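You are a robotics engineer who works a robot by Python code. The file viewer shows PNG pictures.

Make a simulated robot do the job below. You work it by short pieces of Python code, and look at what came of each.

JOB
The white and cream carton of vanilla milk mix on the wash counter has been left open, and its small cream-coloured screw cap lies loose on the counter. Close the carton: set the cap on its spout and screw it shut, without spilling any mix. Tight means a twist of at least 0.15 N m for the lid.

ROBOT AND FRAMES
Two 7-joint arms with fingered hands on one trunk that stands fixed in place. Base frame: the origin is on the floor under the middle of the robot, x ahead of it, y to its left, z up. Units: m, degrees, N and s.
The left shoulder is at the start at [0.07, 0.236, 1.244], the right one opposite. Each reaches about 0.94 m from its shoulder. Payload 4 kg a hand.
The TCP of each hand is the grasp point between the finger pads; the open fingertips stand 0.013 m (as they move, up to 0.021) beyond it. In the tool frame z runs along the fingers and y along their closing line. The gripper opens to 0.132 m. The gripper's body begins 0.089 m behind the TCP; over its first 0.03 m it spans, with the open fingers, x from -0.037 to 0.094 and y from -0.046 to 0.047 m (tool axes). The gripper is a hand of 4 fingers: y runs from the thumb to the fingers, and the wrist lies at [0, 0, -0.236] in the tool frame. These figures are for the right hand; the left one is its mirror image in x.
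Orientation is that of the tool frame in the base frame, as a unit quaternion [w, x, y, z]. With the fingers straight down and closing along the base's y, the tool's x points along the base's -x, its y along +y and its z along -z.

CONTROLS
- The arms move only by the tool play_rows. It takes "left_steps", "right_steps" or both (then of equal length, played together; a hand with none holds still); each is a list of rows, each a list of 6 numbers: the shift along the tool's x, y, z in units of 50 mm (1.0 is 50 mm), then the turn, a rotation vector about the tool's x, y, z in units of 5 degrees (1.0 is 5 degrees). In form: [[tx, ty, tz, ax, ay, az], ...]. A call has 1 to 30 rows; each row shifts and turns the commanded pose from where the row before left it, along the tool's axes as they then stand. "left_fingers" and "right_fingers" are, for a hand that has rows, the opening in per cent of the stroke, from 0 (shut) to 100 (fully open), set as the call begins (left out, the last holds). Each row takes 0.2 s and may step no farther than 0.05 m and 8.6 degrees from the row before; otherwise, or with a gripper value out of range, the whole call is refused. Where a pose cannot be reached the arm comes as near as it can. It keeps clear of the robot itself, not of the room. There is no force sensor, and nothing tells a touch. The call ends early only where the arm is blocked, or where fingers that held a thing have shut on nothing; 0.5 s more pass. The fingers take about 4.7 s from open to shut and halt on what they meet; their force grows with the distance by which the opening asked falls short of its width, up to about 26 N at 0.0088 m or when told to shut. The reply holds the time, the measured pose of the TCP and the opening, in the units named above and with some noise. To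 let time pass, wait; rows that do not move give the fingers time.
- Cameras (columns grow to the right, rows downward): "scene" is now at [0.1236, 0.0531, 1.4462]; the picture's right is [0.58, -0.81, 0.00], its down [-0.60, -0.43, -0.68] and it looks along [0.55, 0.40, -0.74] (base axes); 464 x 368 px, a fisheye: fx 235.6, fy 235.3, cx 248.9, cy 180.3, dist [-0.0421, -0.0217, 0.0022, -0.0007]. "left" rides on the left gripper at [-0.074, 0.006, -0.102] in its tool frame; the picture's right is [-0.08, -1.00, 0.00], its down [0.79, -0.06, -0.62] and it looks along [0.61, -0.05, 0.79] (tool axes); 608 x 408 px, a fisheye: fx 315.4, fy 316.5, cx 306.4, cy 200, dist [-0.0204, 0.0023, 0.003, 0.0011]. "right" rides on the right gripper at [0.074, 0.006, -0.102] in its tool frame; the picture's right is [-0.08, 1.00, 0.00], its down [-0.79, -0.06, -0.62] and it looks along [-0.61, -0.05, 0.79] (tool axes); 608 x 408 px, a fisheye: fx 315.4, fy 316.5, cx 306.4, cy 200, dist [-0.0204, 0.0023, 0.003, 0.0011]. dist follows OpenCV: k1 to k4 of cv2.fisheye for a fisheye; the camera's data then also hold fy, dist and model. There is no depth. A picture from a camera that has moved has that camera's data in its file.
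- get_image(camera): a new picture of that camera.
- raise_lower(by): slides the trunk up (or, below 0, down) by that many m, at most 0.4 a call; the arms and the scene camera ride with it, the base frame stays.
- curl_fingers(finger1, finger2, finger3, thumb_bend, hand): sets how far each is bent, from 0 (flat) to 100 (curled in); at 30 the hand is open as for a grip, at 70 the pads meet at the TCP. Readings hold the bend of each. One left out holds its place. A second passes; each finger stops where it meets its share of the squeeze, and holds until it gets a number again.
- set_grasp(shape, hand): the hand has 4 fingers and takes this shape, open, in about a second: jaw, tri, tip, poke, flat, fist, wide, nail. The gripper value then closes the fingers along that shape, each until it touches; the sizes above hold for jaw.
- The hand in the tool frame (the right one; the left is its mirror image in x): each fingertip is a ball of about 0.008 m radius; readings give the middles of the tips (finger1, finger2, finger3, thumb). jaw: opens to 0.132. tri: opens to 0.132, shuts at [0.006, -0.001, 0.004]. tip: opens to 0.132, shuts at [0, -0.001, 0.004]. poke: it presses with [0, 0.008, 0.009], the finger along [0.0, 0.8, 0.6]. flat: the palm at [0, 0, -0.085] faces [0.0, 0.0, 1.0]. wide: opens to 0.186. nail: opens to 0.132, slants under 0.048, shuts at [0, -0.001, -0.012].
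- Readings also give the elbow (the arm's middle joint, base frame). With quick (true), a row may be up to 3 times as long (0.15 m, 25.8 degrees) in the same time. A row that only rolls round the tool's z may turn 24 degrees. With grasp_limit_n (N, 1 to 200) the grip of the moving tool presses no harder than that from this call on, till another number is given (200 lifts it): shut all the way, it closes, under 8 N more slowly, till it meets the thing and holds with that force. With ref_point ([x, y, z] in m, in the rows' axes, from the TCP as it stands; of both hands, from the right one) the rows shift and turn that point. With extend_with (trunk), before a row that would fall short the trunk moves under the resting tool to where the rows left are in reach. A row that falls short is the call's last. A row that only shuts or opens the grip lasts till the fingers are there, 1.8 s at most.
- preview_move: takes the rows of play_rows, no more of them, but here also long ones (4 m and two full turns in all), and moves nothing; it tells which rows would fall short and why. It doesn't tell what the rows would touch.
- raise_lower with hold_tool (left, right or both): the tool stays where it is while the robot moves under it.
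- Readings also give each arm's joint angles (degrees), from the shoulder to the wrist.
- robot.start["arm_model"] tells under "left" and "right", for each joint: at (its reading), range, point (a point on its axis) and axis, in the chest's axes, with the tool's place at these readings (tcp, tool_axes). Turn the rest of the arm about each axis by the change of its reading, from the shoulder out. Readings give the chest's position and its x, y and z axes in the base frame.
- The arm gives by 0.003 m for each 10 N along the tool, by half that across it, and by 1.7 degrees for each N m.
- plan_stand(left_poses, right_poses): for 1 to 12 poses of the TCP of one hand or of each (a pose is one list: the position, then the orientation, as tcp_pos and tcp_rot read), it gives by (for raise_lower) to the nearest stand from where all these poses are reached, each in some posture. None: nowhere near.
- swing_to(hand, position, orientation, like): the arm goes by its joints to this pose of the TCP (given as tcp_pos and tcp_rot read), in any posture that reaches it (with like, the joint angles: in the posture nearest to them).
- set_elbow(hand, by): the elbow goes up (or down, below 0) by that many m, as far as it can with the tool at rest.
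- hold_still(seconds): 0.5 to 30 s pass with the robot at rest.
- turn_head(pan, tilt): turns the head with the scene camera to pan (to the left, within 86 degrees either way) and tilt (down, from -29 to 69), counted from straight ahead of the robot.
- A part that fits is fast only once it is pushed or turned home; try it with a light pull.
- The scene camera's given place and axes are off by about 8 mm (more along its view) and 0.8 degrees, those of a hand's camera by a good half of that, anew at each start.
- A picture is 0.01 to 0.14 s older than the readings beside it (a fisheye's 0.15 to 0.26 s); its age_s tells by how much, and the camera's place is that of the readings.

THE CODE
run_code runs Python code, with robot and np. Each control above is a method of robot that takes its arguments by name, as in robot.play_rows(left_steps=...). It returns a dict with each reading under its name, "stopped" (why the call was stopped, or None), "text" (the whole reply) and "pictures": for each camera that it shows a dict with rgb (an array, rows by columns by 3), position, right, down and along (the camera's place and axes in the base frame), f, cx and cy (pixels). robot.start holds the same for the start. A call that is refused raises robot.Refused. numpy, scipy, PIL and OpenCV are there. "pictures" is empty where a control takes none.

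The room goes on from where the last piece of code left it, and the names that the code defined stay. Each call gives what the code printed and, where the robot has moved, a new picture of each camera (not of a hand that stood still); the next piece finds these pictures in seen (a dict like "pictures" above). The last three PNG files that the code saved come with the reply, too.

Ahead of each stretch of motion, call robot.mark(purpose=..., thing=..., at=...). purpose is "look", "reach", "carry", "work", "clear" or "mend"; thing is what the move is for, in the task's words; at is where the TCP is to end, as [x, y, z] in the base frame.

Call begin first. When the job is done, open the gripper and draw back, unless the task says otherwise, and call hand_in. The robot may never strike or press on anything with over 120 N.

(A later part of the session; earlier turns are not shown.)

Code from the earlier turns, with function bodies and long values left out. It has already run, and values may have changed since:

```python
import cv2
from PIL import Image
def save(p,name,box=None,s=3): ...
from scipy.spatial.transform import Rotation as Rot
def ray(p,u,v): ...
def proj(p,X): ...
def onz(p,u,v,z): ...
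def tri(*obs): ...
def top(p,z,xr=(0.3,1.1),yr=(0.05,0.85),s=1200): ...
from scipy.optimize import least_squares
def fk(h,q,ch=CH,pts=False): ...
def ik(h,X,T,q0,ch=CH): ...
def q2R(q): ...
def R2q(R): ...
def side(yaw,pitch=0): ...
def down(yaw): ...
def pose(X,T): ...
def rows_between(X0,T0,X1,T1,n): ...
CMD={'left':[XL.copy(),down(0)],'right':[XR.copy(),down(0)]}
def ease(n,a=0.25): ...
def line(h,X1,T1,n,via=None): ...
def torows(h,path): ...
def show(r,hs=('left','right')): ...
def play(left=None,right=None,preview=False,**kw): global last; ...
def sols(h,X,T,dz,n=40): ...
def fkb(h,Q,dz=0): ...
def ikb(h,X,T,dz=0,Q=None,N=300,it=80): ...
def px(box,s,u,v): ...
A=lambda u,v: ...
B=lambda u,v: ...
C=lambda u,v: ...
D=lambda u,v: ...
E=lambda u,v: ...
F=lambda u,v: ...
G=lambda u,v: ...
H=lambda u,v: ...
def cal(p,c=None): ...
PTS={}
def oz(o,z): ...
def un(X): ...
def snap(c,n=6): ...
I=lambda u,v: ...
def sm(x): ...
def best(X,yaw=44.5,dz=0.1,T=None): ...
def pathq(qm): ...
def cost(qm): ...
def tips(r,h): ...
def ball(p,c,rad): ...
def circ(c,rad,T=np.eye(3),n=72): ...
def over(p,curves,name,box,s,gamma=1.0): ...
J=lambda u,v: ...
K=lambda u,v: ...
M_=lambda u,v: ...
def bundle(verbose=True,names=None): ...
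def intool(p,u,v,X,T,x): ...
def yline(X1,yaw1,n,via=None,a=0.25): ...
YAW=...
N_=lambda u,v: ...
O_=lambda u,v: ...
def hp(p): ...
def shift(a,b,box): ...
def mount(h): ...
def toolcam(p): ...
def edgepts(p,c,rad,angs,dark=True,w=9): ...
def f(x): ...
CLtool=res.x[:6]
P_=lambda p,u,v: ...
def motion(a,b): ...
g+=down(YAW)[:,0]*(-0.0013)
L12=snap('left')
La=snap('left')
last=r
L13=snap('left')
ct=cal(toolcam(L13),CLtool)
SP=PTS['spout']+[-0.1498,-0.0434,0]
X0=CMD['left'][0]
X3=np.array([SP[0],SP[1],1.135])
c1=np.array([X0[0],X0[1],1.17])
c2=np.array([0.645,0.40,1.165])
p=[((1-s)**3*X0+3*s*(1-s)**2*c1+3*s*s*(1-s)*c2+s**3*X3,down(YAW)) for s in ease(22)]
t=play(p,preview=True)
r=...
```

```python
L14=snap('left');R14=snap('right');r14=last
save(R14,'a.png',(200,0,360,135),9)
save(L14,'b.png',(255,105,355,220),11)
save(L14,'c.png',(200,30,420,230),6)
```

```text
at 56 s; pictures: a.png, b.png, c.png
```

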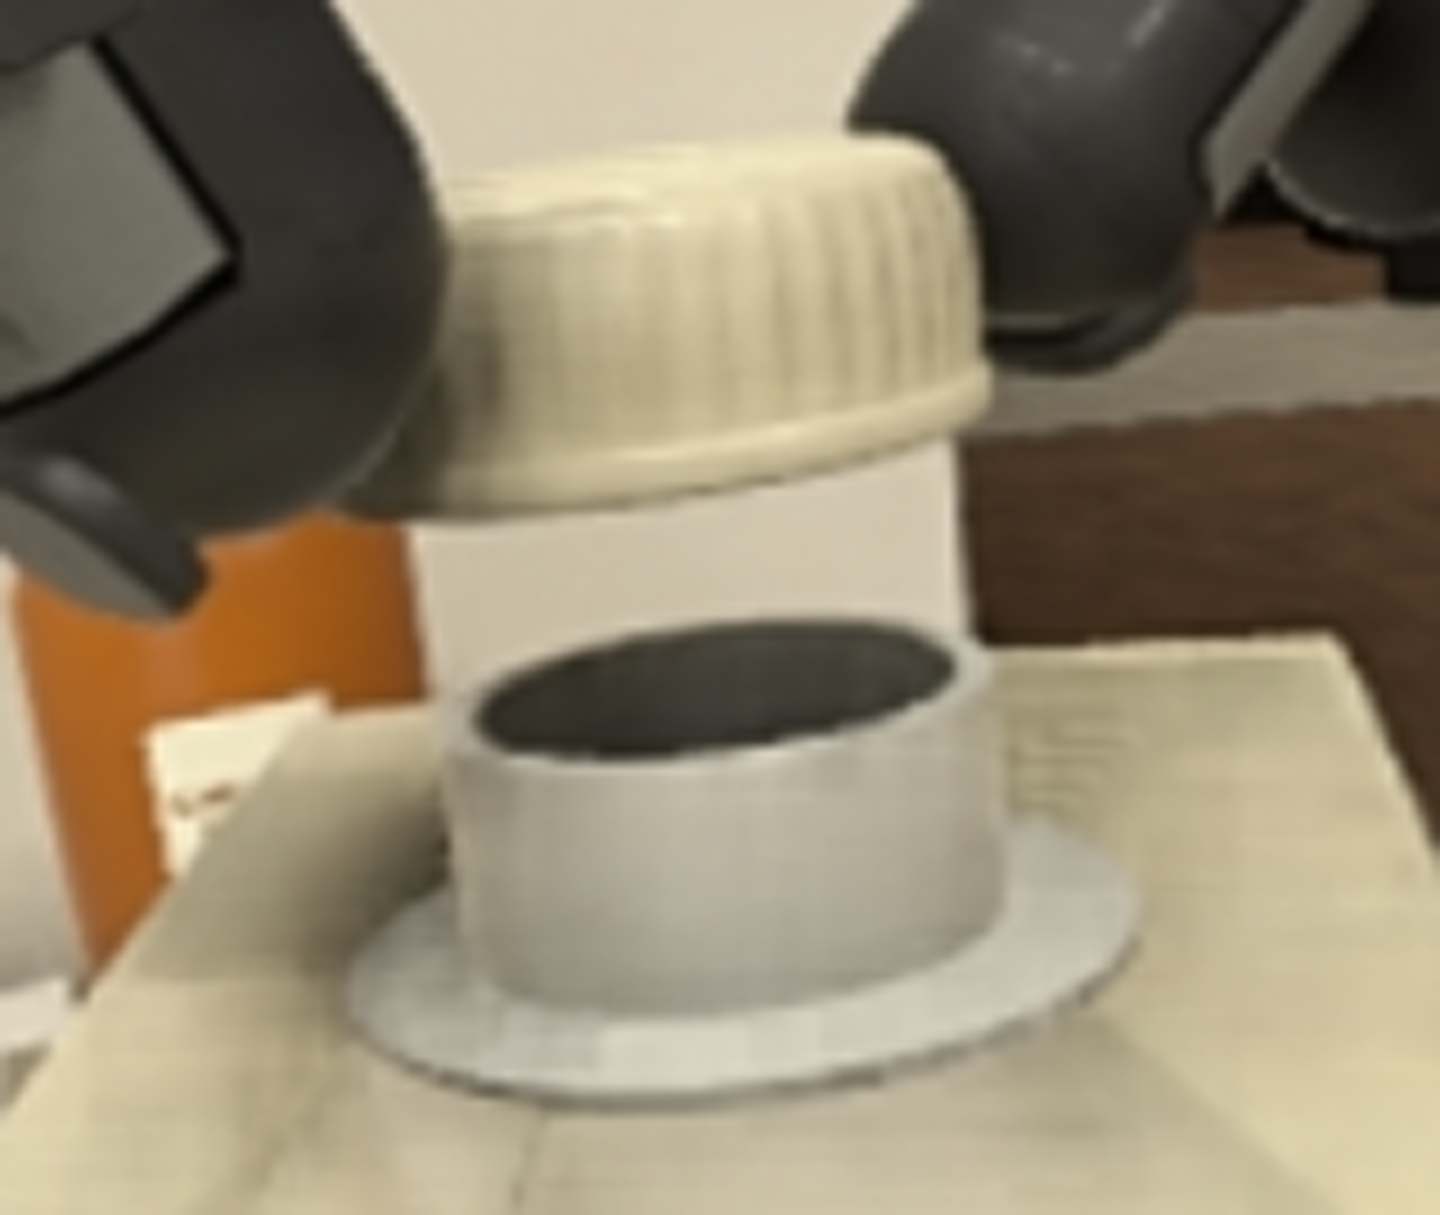

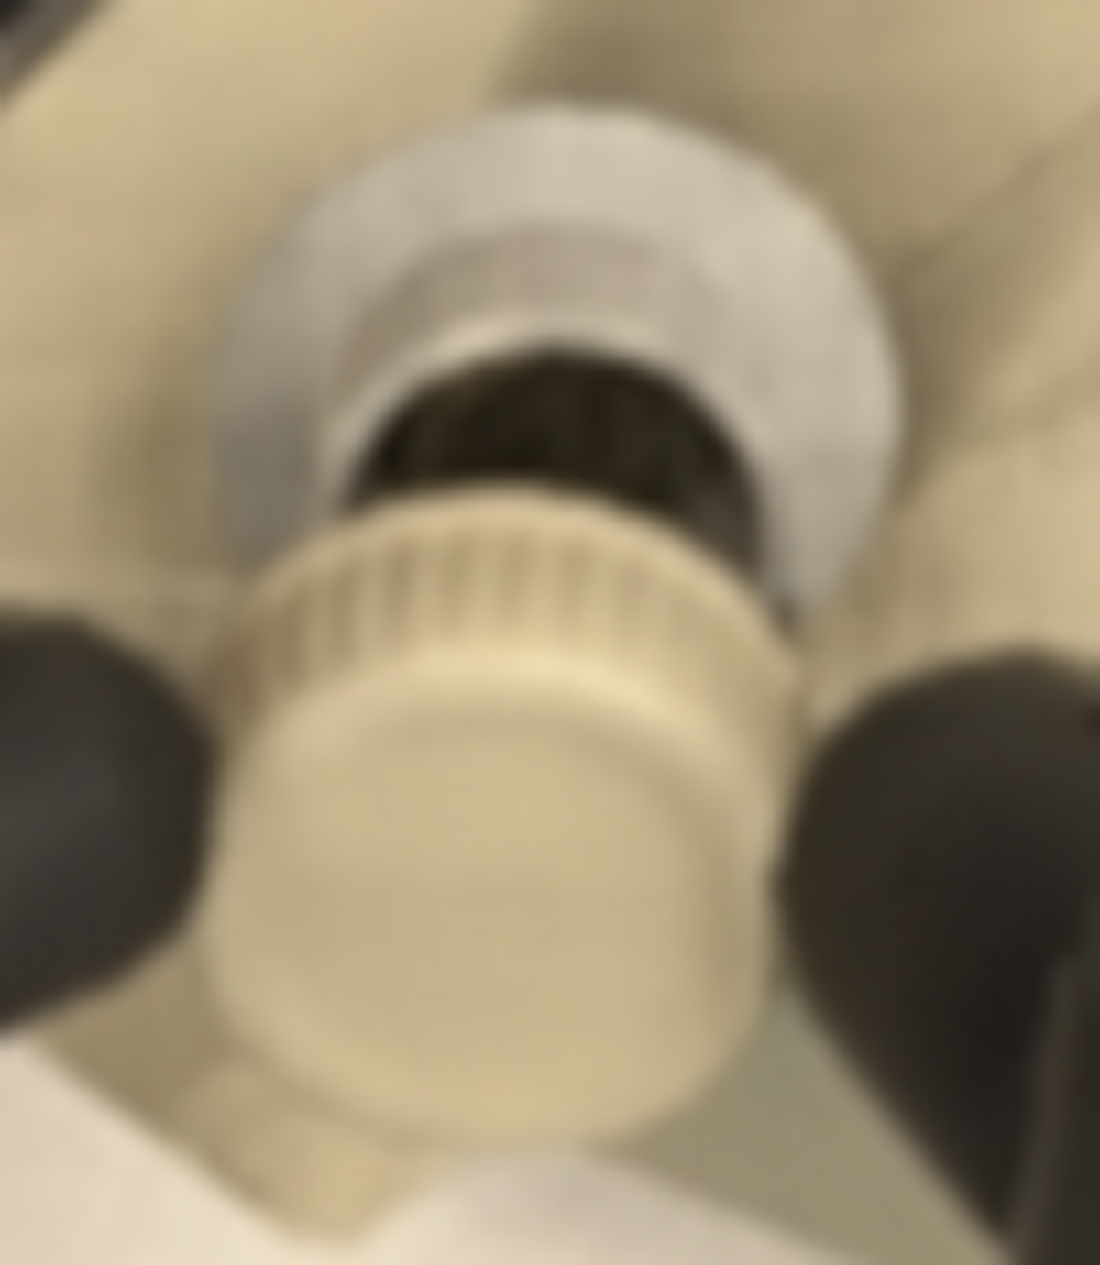

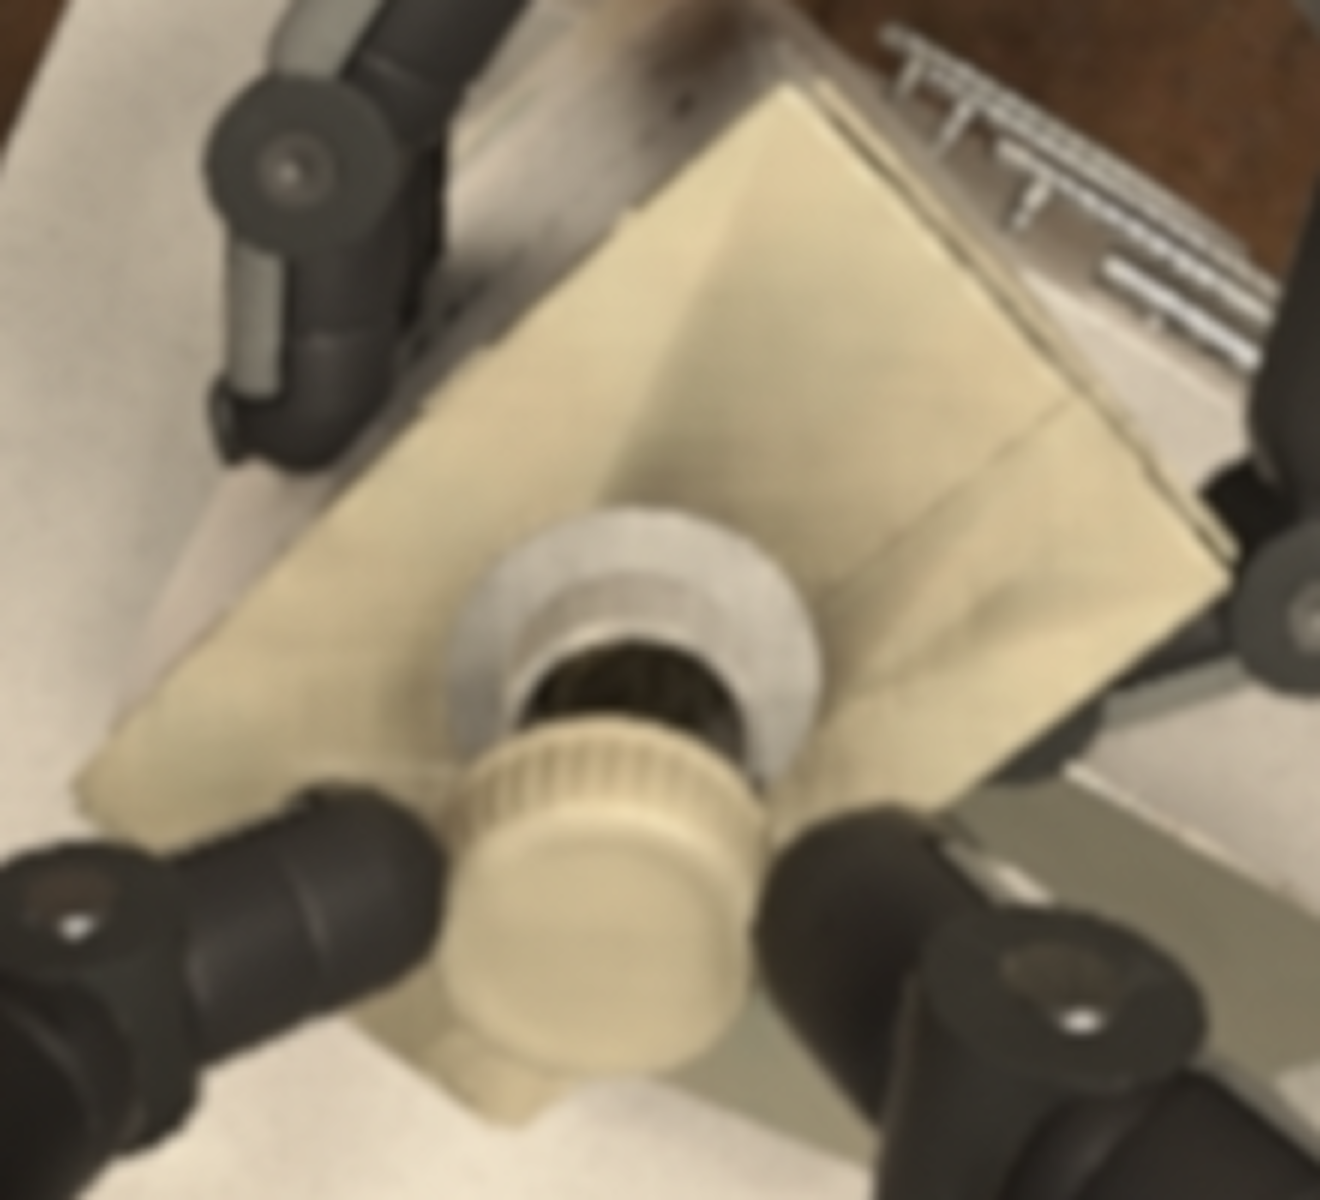

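```python
def PX(box,s,l): return np.array([px(box,s,u,v) for u,v in l])
def cdist(p,curve,pts):
    uv=proj(p,curve);a=uv[:-1];b=uv[1:];out=[]
    for q in pts:
        d=b-a;t=np.clip(((q-a)*d).sum(1)/(d*d).sum(1),0,1);c=a+t[:,None]*d;i=np.argmin(((c-q)**2).sum(1))
        out.append((d[i,0]*(q-c[i])[1]-d[i,1]*(q-c[i])[0])/np.linalg.norm(d[i]))
    return np.array(out)
RB=((200,0),9);LB=((255,105),11)
Rin=PX(*RB,[(474,722),(520,680),(600,648),(700,626),(800,619),(900,628),(956,660),(900,704),(800,733),(700,752),(600,757),(510,749)])
Rfl=PX(*RB,[(347,985),(385,915),(385,1040),(470,1078),(620,1096),(800,1082),(950,1046),(1070,992),(1140,905),(1100,848)])
Rcb=PX(*RB,[(345,513),(420,521),(500,522),(600,512),(700,497),(800,476),(900,451),(960,430),(988,410)])
Rct=PX(*RB,[(470,187),(560,164),(680,145),(800,134),(880,133),(935,146)])
Lin=PX(*LB,[(345,502),(380,430),(450,372),(560,343),(660,370),(730,430),(765,510)])
Lfl=PX(*LB,[(210,450),(230,320),(300,205),(420,125),(570,100),(720,135),(830,215),(895,340),(900,450),(860,560)])
Lcb=PX(*LB,[(250,585),(330,522),(420,490),(510,480),(600,492),(700,535),(770,605),(803,680)])
Lct=PX(*LB,[(205,960),(250,1040),(330,1105),(450,1142),(580,1138),(680,1095),(750,1010),(770,940)])
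Rcor=np.array([px(*RB,1335,635),px(*RB,300,715),(384.3,169.5),(164.7,181.5)])
Lcor=PX((200,30),6,[(72,790),(792,82),(1232,580)])
def Rt(a): return Rot.from_rotvec([a[0],a[1],0]).as_matrix()
def corners(sp,T,hz):
    return sp+np.array([[.0448,-.029,-hz],[.0448,.029,-hz],[-.0448,-.029,-hz],[-.0448,.029,-hz]])@T.T
def model(x):
    sp=x[0:3];Ts=Rt(x[3:5])@Rot.from_rotvec([0,0,x[5]]).as_matrix();cb=x[6:9];Tc=Rt(x[9:11])
    rin,rfl,hfl,rcb,rct,hc,hz=x[11:18]
    return dict(i=circ(sp,rin,Ts,200),f=circ(sp-Ts[:,2]*hfl,rfl,Ts,200),b=circ(cb,rcb,Tc,200),t=circ(cb+Tc[:,2]*hc,rct,Tc,200),c=corners(sp,Ts,hz))
x0=np.r_[SP,0,0,np.radians(28),SP+[0,0,.011],0,0,.0093,.016,.0095,.013,.012,.012,.0113,np.zeros(6)]
def f(x):
    m=model(x);cr=cal(R14);cl=cal(L14,CLtool+x[18:24])
    return np.r_[np.r_[cdist(cr,m['i'],Rin),cdist(cr,m['f'],Rfl),cdist(cr,m['b'],Rcb),cdist(cr,m['t'],Rct),cdist(cl,m['i'],Lin),cdist(cl,m['f'],Lfl),cdist(cl,m['b'],Lcb),cdist(cl,m['t'],Lct)]/.5,
      (proj(cr,m['c'])-Rcor).ravel()/1,(proj(cl,m['c'][[0,2,3]])-Lcor).ravel()/1,x[18:21]/.002,x[21:24]/np.radians(.3),x[3:5]/np.radians(.7)]
res=least_squares(f,x0,x_scale=.001,loss='soft_l1',f_scale=2);x=res.x;XF=x.copy()
print('spout',x[:3],np.degrees(x[3:6]),'cap',x[6:9],np.degrees(x[9:11]),'\ndims',x[11:18]*1000,'\nL corr',x[18:21]*1000,np.degrees(x[21:]),res.fun.std())
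print('cap-spout mm',(x[6:9]-x[:3])*1000)
cl=cal(L14,CLtool+x[18:24]);ct=cal(toolcam(L14),CLtool)
def toolpose(cl,ct):
    T=np.column_stack([cl[k] for k in('right','down','along')])@np.column_stack([ct[k] for k in('right','down','along')]).T
    return cl['position']-T@ct['position'],T
Xt,Tt=toolpose(cl,ct);CAPT=Tt.T@(x[6:9]-Xt);CAPAX=Tt.T@Rt(x[9:11])[:,2];print('tcp',Xt,'cmd',CMD['left'][0],'cap in tool',CAPT*1000,CAPAX)
m=model(x)
over(cal(R14),list(m.values()),'a.png',(200,0,360,135),8);over(cl,list(m.values()),'b.png',(255,105,355,220),9);
```

```text
spout [0.7068 0.2193 1.1111] [ 0.8742 -0.6722 27.6858] cap [0.7112 0.224  1.1206] [ 0.0551 -1.827 ] 
dims [ 9.4072 16.3865 10.5569 13.7406 12.2465 10.7994 12.1882] 
L corr [-1.2409  1.8444  1.0852] [-0.3145 -0.1684  0.114 ] 0.7968153253814605
cap-spout mm [4.4264 4.7111 9.4379]
tcp [0.7104 0.22   1.1373] cmd [0.706  0.2194 1.135 ] cap in tool [ 3.9378 -0.6455 16.7794] [-0.0091 -0.0301 -0.9995]
at 56 s; pictures: a.png, b.png
```

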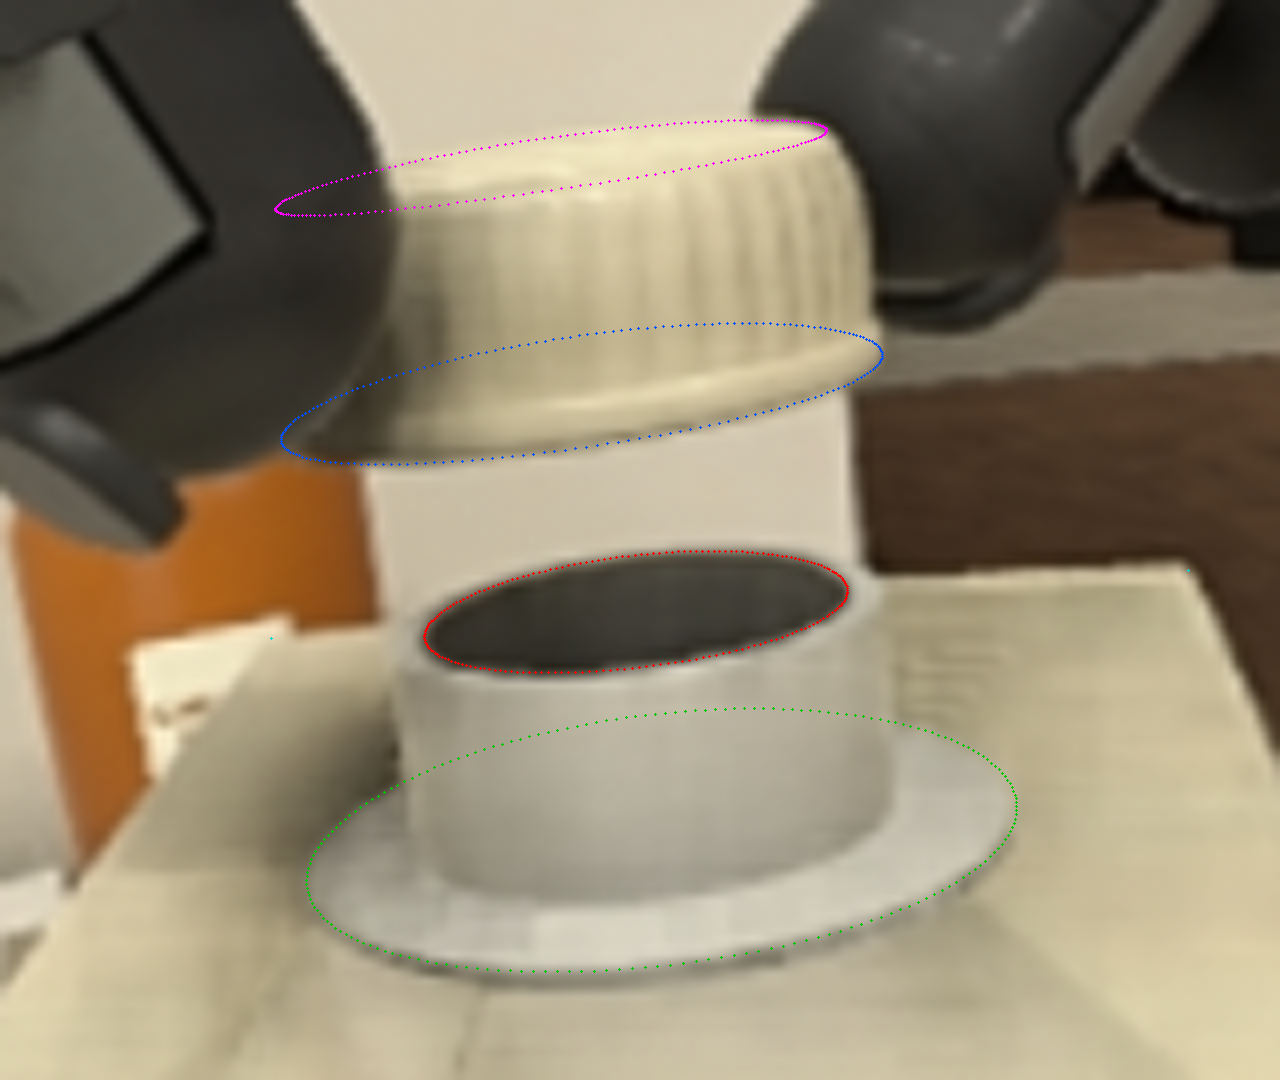

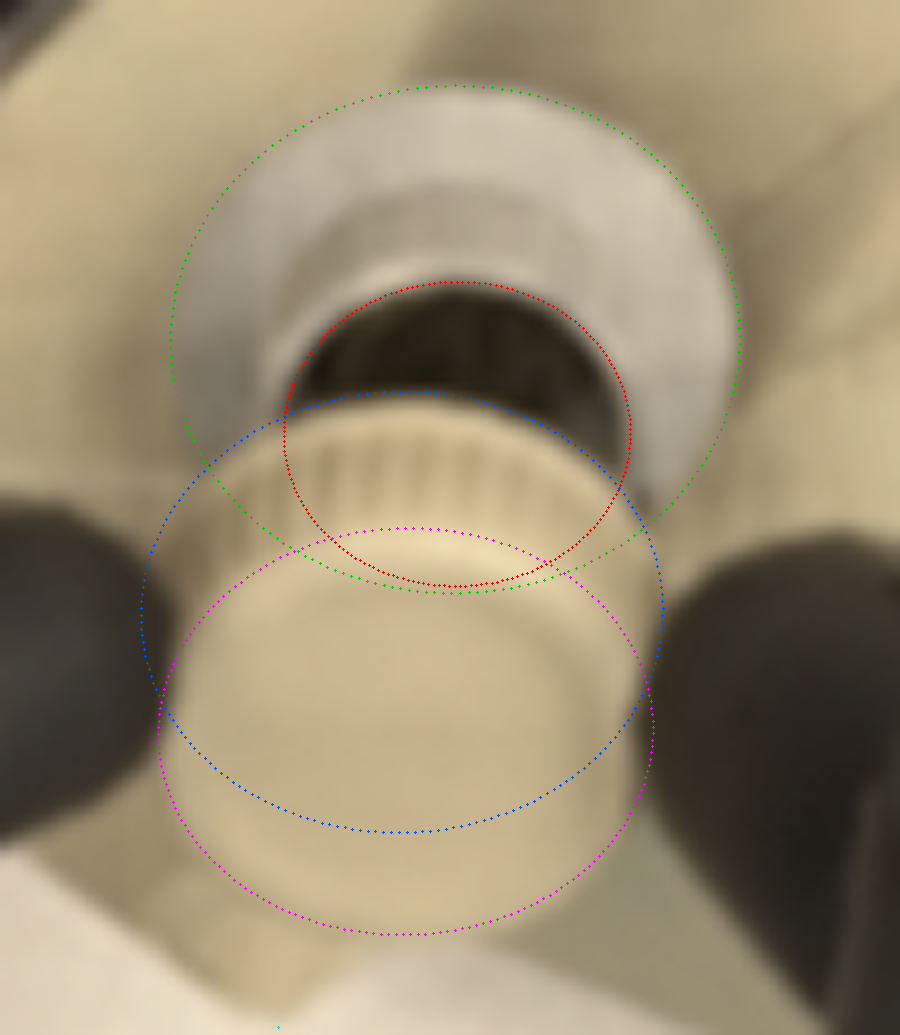

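```python
Rth=PX(*RB,[(420,150),(443,215),(448,270),(435,350),(400,430),(340,495),(270,528),(215,540)])
Rf2=PX(*RB,[(848,115),(870,60),(1000,335),(1060,330),(1120,305),(1175,255),(1200,200)])
Lf2=edgepts(L14,(257,179),17,[-70,-60,-50,-40,-30,-20,-10,0,10,20,30,40,50],w=5)
Lth=edgepts(L14,(345,184),19,range(160,261,10),w=5)
def bres(c,X,pts,rad):
    out=[]
    for u,v in pts:
        o,d=ray(c,u,v);out.append((np.linalg.norm(np.cross(X-o,d))-rad)/.00025)
    return np.array(out)
def f2(y):
    x=y[:24];cr=cal(R14);cl=cal(L14,CLtool+x[18:24]);a,b=y[24:27],y[27:30]
    return np.r_[f(x),bres(cr,a,Rf2,y[30]),bres(cl,a,Lf2,y[30]),bres(cr,b,Rth,y[31]),bres(cl,b,Lth,y[31])]
res=least_squares(f2,np.r_[XF,XF[6:9]+[.018,-.007,.008],XF[6:9]+[-.019,.007,.009],.008,.009],x_scale=.001,loss='soft_l1',f_scale=2);y=res.x
Td=down(YAW);print('rel to cap bottom, tool axes: f2',Td.T@(y[24:27]-y[6:9])*1000,'thumb',Td.T@(y[27:30]-y[6:9])*1000,y[30:],res.fun[-38:].round(1))
print((y[6:9]-y[:3])*1000)
over(cal(R14),[ball(cal(R14),y[24:27],y[30]),ball(cal(R14),y[27:30],y[31])],'a.png',(180,0,360,90),8);
```

```text
rel to cap bottom, tool axes: f2 [-2.4235 18.7633 -9.1676] thumb [ -2.2073 -20.9741 -10.4909] [0.0077 0.0097] [ 1.   0.6  0.  -0.4 -0.2 -0.1  0.3 -0.4 -0.1 -0.1  0.5  1.3 -0.  -1.2 -0.9 -0.4  0.2  0.2 -0.3  0.5  0.2  0.  -0.   0.7  1.1  0.2 -0.5  0.4 -0.3
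  0.  -0.8 -0.3 -0.1  0.1 -0.1  0.1 -0.6 -0.5]
[4.3692 4.6209 9.4615]
at 56 s; pictures: a.png
```

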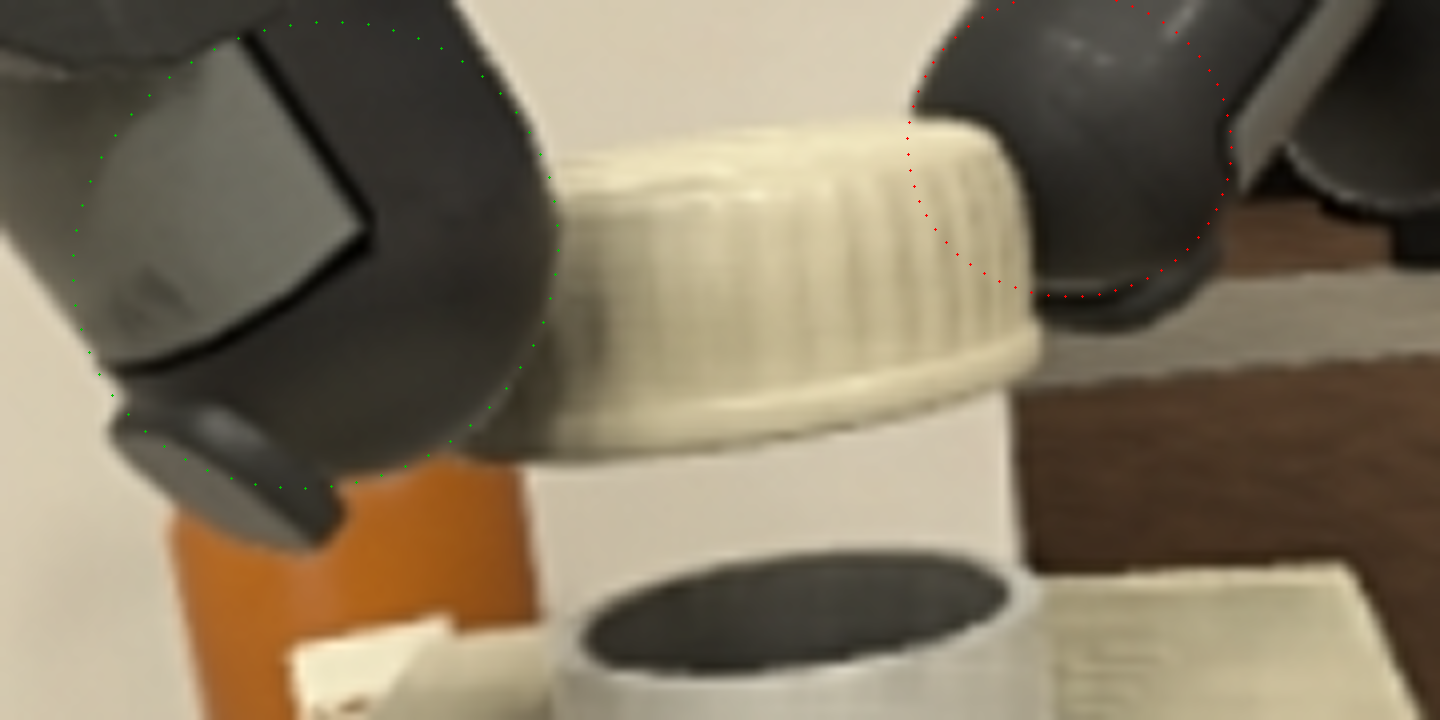

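```python
CAPT=np.array([0.0018,-0.0006,0.0143])
def capcmd(): return CMD['left'][0]+CMD['left'][1]@CAPT
def cline(C1,yaw1,n,a=0.25):
    C0=capcmd();out=[]
    for s in ease(n,a):
        T=down(YAW+(yaw1-YAW)*s);out.append((C0+(C1-C0)*s-T@CAPT,T))
    return out
C1=capcmd()+[-0.0042,-0.0041,-0.0065]
r=play(cline(C1,269.5,6));YAW=269.5
L15=snap('left');R15=snap('right')
xx=XF.copy();xx[6:9]=XF[:3]+[0,0,.003];m=model(xx)
R15c=dict(cal(R14));R15c['rgb']=R15['rgb']
over(R15c,list(m.values()),'a.png',(200,0,360,135),9);save(L15,'b.png',(255,105,355,220),11)
```

```text
t 57.8 stopped None chest [0.0074, 0.0016, 1.3423]
left [0.7027 0.2151 1.1287] err mm [ 0.2 -0.3  0.2] deg [-0.08  0.24 -0.47] open 0.0748 [35.0, 64.0, 35.0, 64.0] 
   q [111.1, 7.2, -134.6, 42.8, -76.8, 44.4, 121.5] elbow [0.4022, 0.2589, 1.4511] 
   tips [[-0.0231, 0.0655, 0.0055], [0.0004, 0.018, 0.0055], [0.0228, 0.0655, 0.0065], [0.0003, -0.0214, 0.004]]
right [0.7055 0.2143 1.0647] err mm [-1.  -2.2  3.2] deg [ 0.02 -0.08 -0.01] open 0.0537 [56.0, 56.0, 56.0, 52.0] 
   q [52.2, 0.3, -91.5, 68.4, 38.9, -27.9, 140.4] elbow [0.3424, -0.2046, 1.1297] 
   tips [[0.0222, 0.0326, 0.0051], [-0.0003, 0.03, 0.0051], [-0.023, 0.0314, 0.0046], [0.0004, -0.0407, 0.0042]]
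at 58 s; pictures: scene, right, left, a.png, b.png
```

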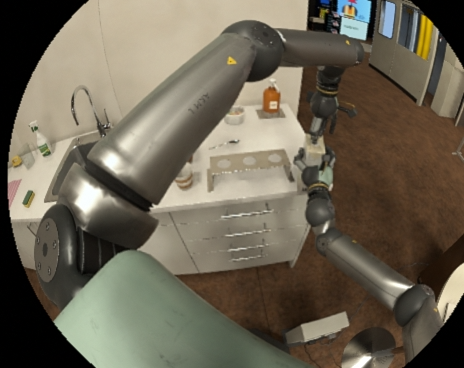

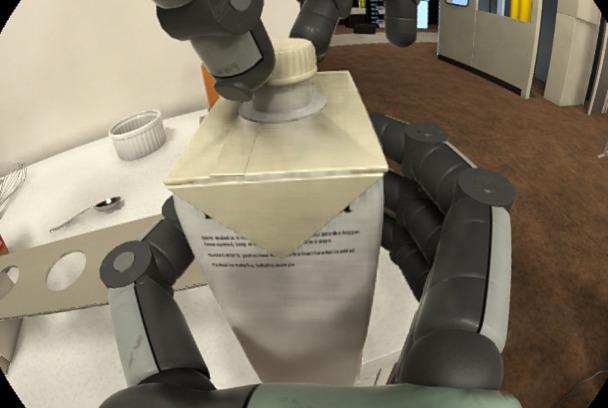

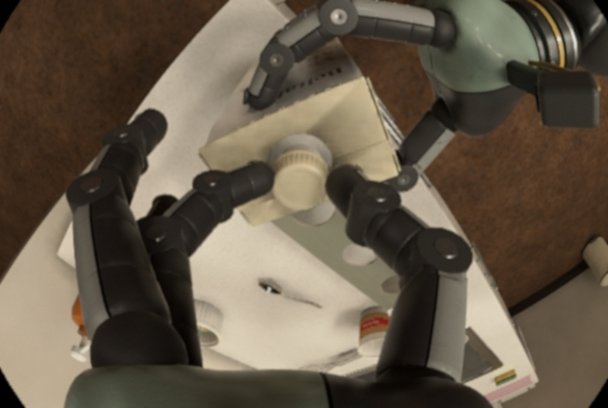

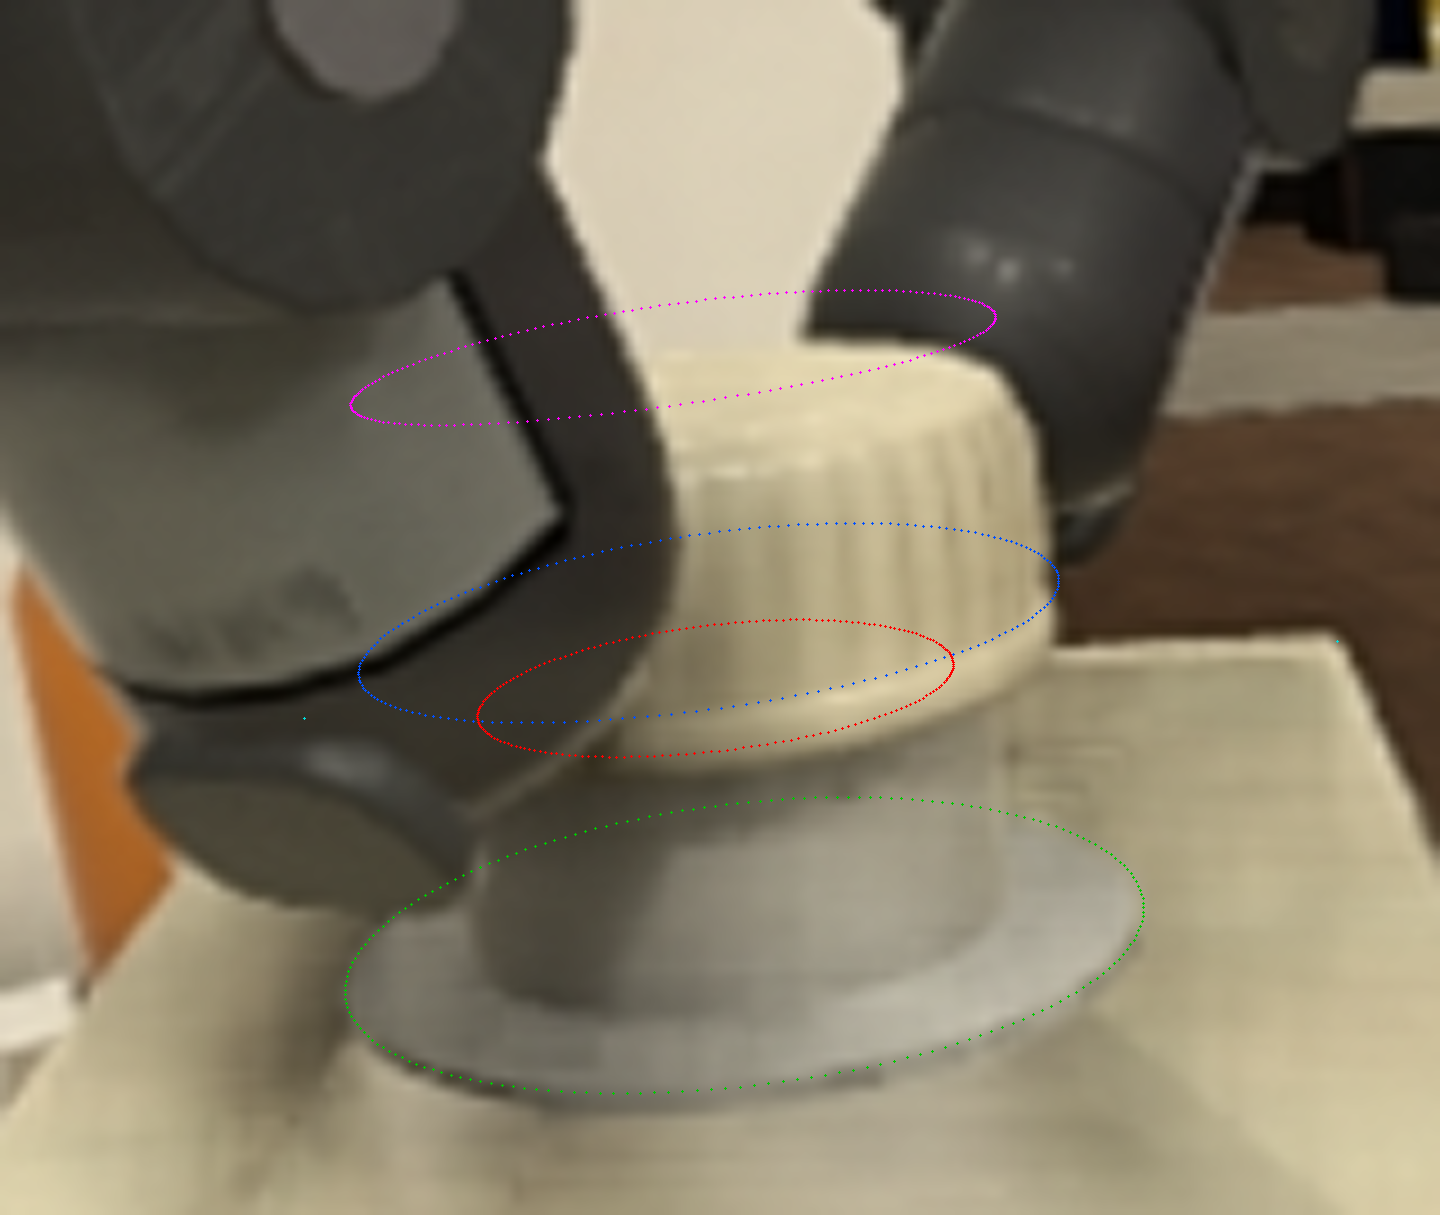

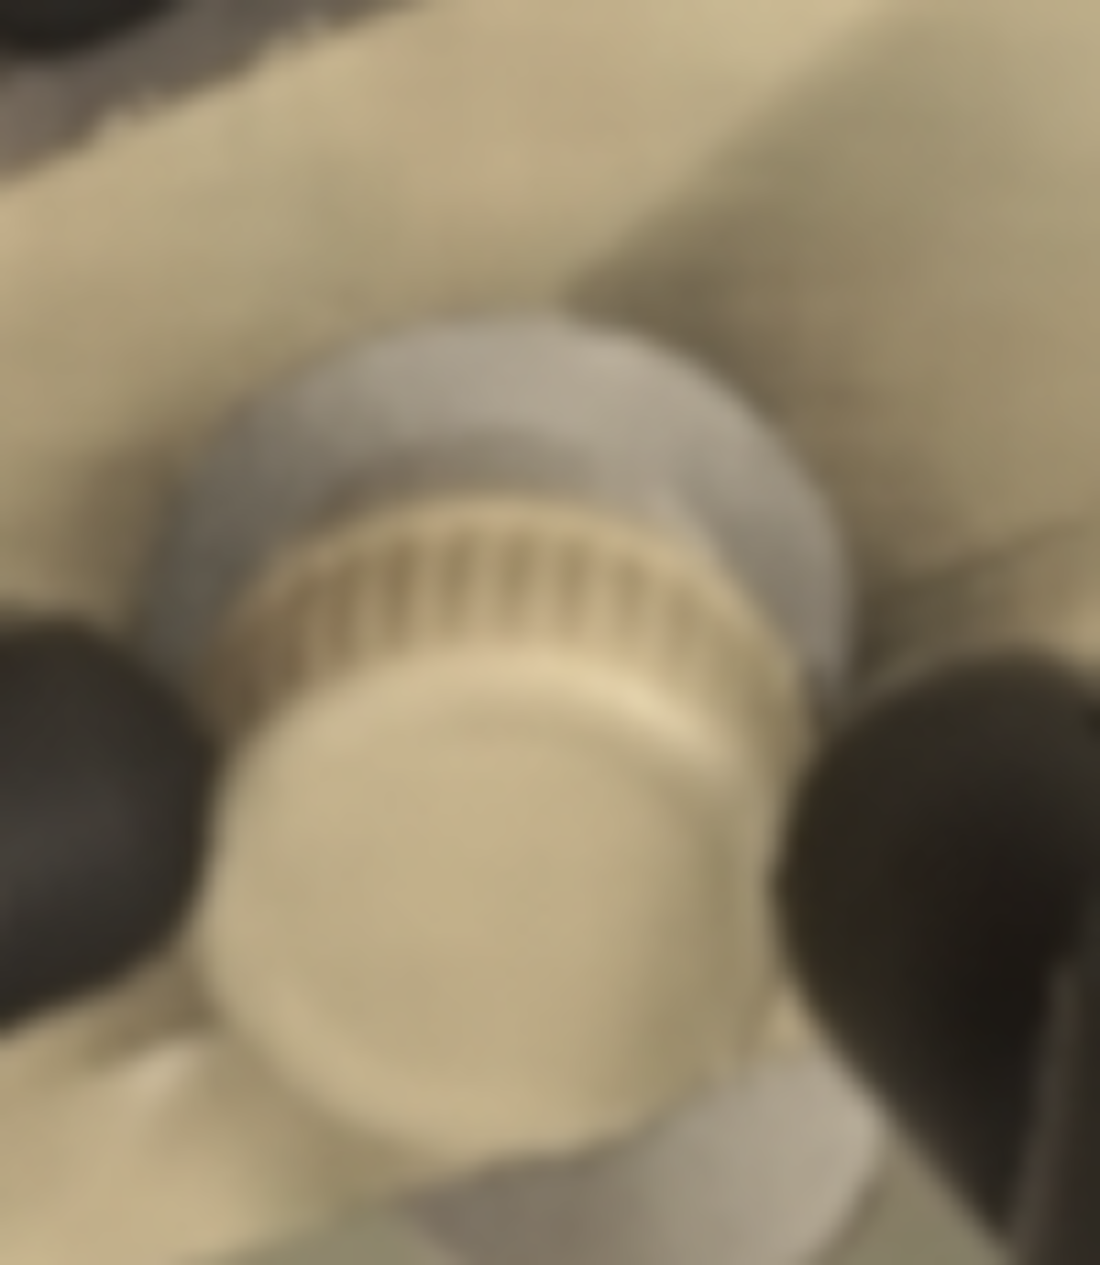

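```python
Rcb2=PX(*RB,[(600,768),(700,770),(800,762),(900,738),(980,708),(1040,668),(1058,635)])
Rct2=PX(*RB,[(660,347),(740,340),(820,337),(900,342),(965,355),(1000,378)])
Lfl2=PX(*LB,[(138,630),(170,500),(250,405),(370,340),(520,312),(650,338),(760,415),(835,520),(857,620)])
def f3(y):
    x=XF.copy();x[6:11]=y[:5];m=model(x);cl=cal(L15,CLtool+XF[18:24]+y[5:11])
    return np.r_[np.r_[cdist(R15c,m['b'],Rcb2),cdist(R15c,m['t'],Rct2),cdist(cl,m['f'],Lfl2),cdist(cl,m['b'],Lcb),cdist(cl,m['t'],Lct)]/.5,y[5:8]/.002,y[8:]/np.radians(.3)]
res=least_squares(f3,np.r_[XF[:3]+[0,0,.002],XF[9:11],np.zeros(6)],x_scale=.001);y=res.x
print((y[:3]-XF[:3])*1000,np.degrees(y[3:5]),y[5:8]*1000,res.fun.std())
OFF=y[:3]-XF[:3]
```

```text
[0.0845 0.1855 0.9712] [ 3.     -0.6686] [-1.4252 -1.566  -1.6437] 1.0144738651209466
at 58 s; pictures: none, as the robot has not moved
```

```python
C15=capcmd().copy()   # cap bottom 1 mm over the rim
r=play(cline(C15+[0,0,-0.005],314.5,8));YAW=314.5
L16=snap('left');R16=snap('right')
def pair(L,R,name='a.png'):
    a=cv2.resize(R['rgb'][0:150,190:370],None,fx=5,fy=5,interpolation=cv2.INTER_CUBIC);b=cv2.resize(L['rgb'][115:240,230:375],None,fx=6,fy=6,interpolation=cv2.INTER_CUBIC)
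    Image.fromarray(np.hstack([a,b])).save(name)
pair(L16,R16);print('cap in hand',shift(L15,L16,(278,152,322,176)),'carton',shift(R15,R16,(200,170,380,270)))
```

```text
t 59.6 stopped None chest [0.0078, 0.0013, 1.3438]
left [0.7044 0.2167 1.1251] err mm [0.8 0.4 1.6] deg [-0.15 -0.06 -0.15] open 0.0748 [35.0, 64.0, 35.0, 64.0] 
   q [108.6, 7.7, -128.1, 38.7, -82.3, 38.8, 161.8] elbow [0.4042, 0.2577, 1.4366] 
   tips [[-0.0231, 0.0655, 0.0055], [0.0004, 0.018, 0.0055], [0.0228, 0.0655, 0.0065], [0.0003, -0.0214, 0.004]]
right [0.7055 0.2144 1.0647] err mm [-1.  -2.1  3.2] deg [-0.   -0.    0.01] open 0.0538 [56.0, 56.0, 56.0, 52.0] 
   q [52.3, 0.3, -91.5, 68.4, 38.8, -28.0, 140.3] elbow [0.3424, -0.2046, 1.1297] 
   tips [[0.0222, 0.0326, 0.0051], [-0.0003, 0.03, 0.0051], [-0.023, 0.0314, 0.0046], [0.0004, -0.0407, 0.0042]]
cap in hand (array([0.3837, 1.9511]), 0.8961430795708555) carton (array([-0.228 , -0.3089]), 0.9748583750918555)
at 60 s; pictures: scene, right, left, a.png
```

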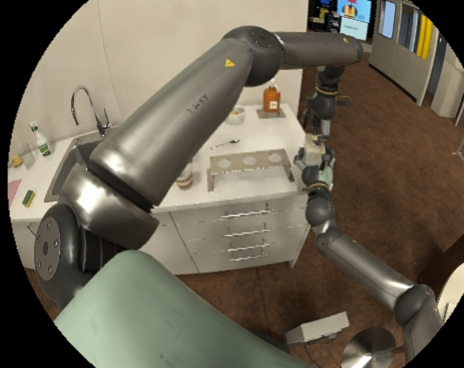

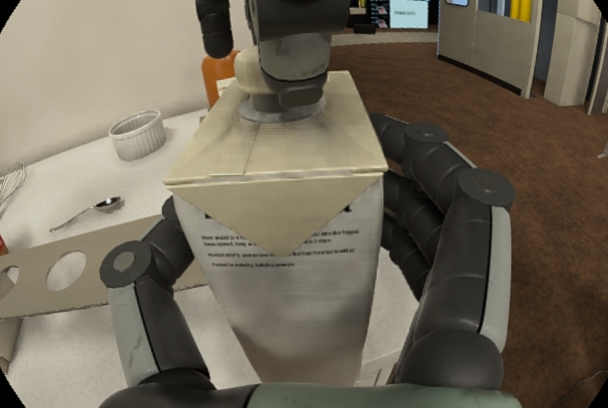

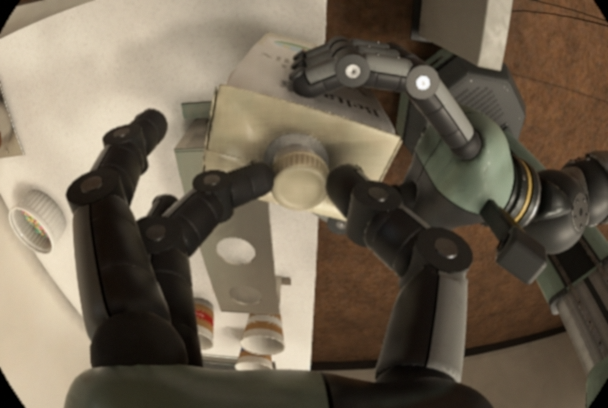

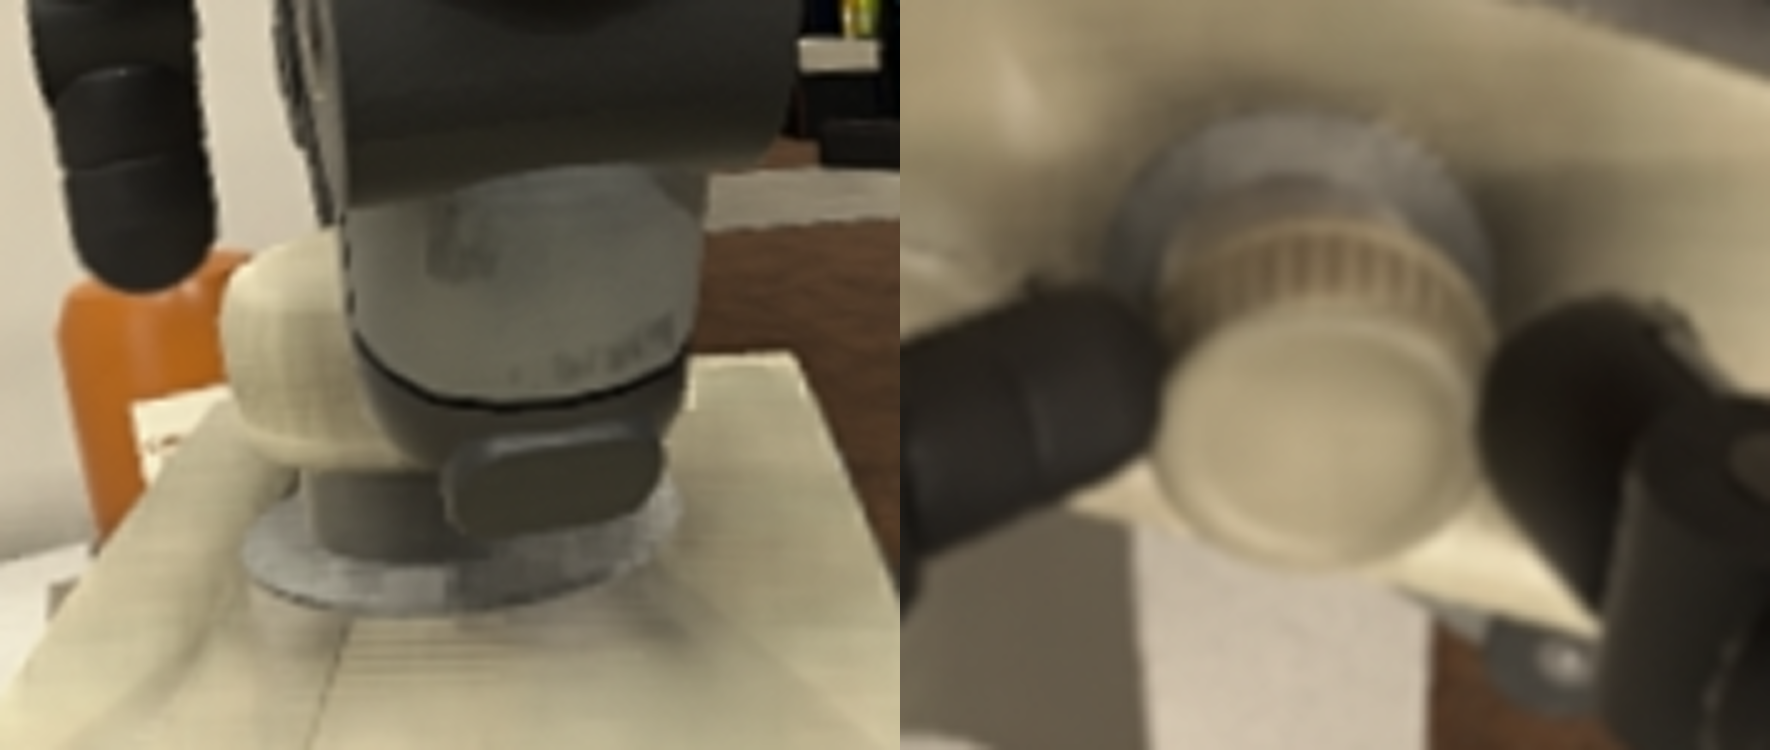

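```python
R16c=dict(R15c);R16c['rgb']=R16['rgb']
xx=XF.copy();xx[6:9]=XF[:3]+[0,0,-.002];xx[9:11]=XF[3:5];m=model(xx)
over(R16c,list(m.values()),'a.png',(200,0,360,135),9,.7);over(L16,[],'b.png',(255,105,355,220),11,.7);
```

```text
at 60 s; pictures: a.png, b.png
```

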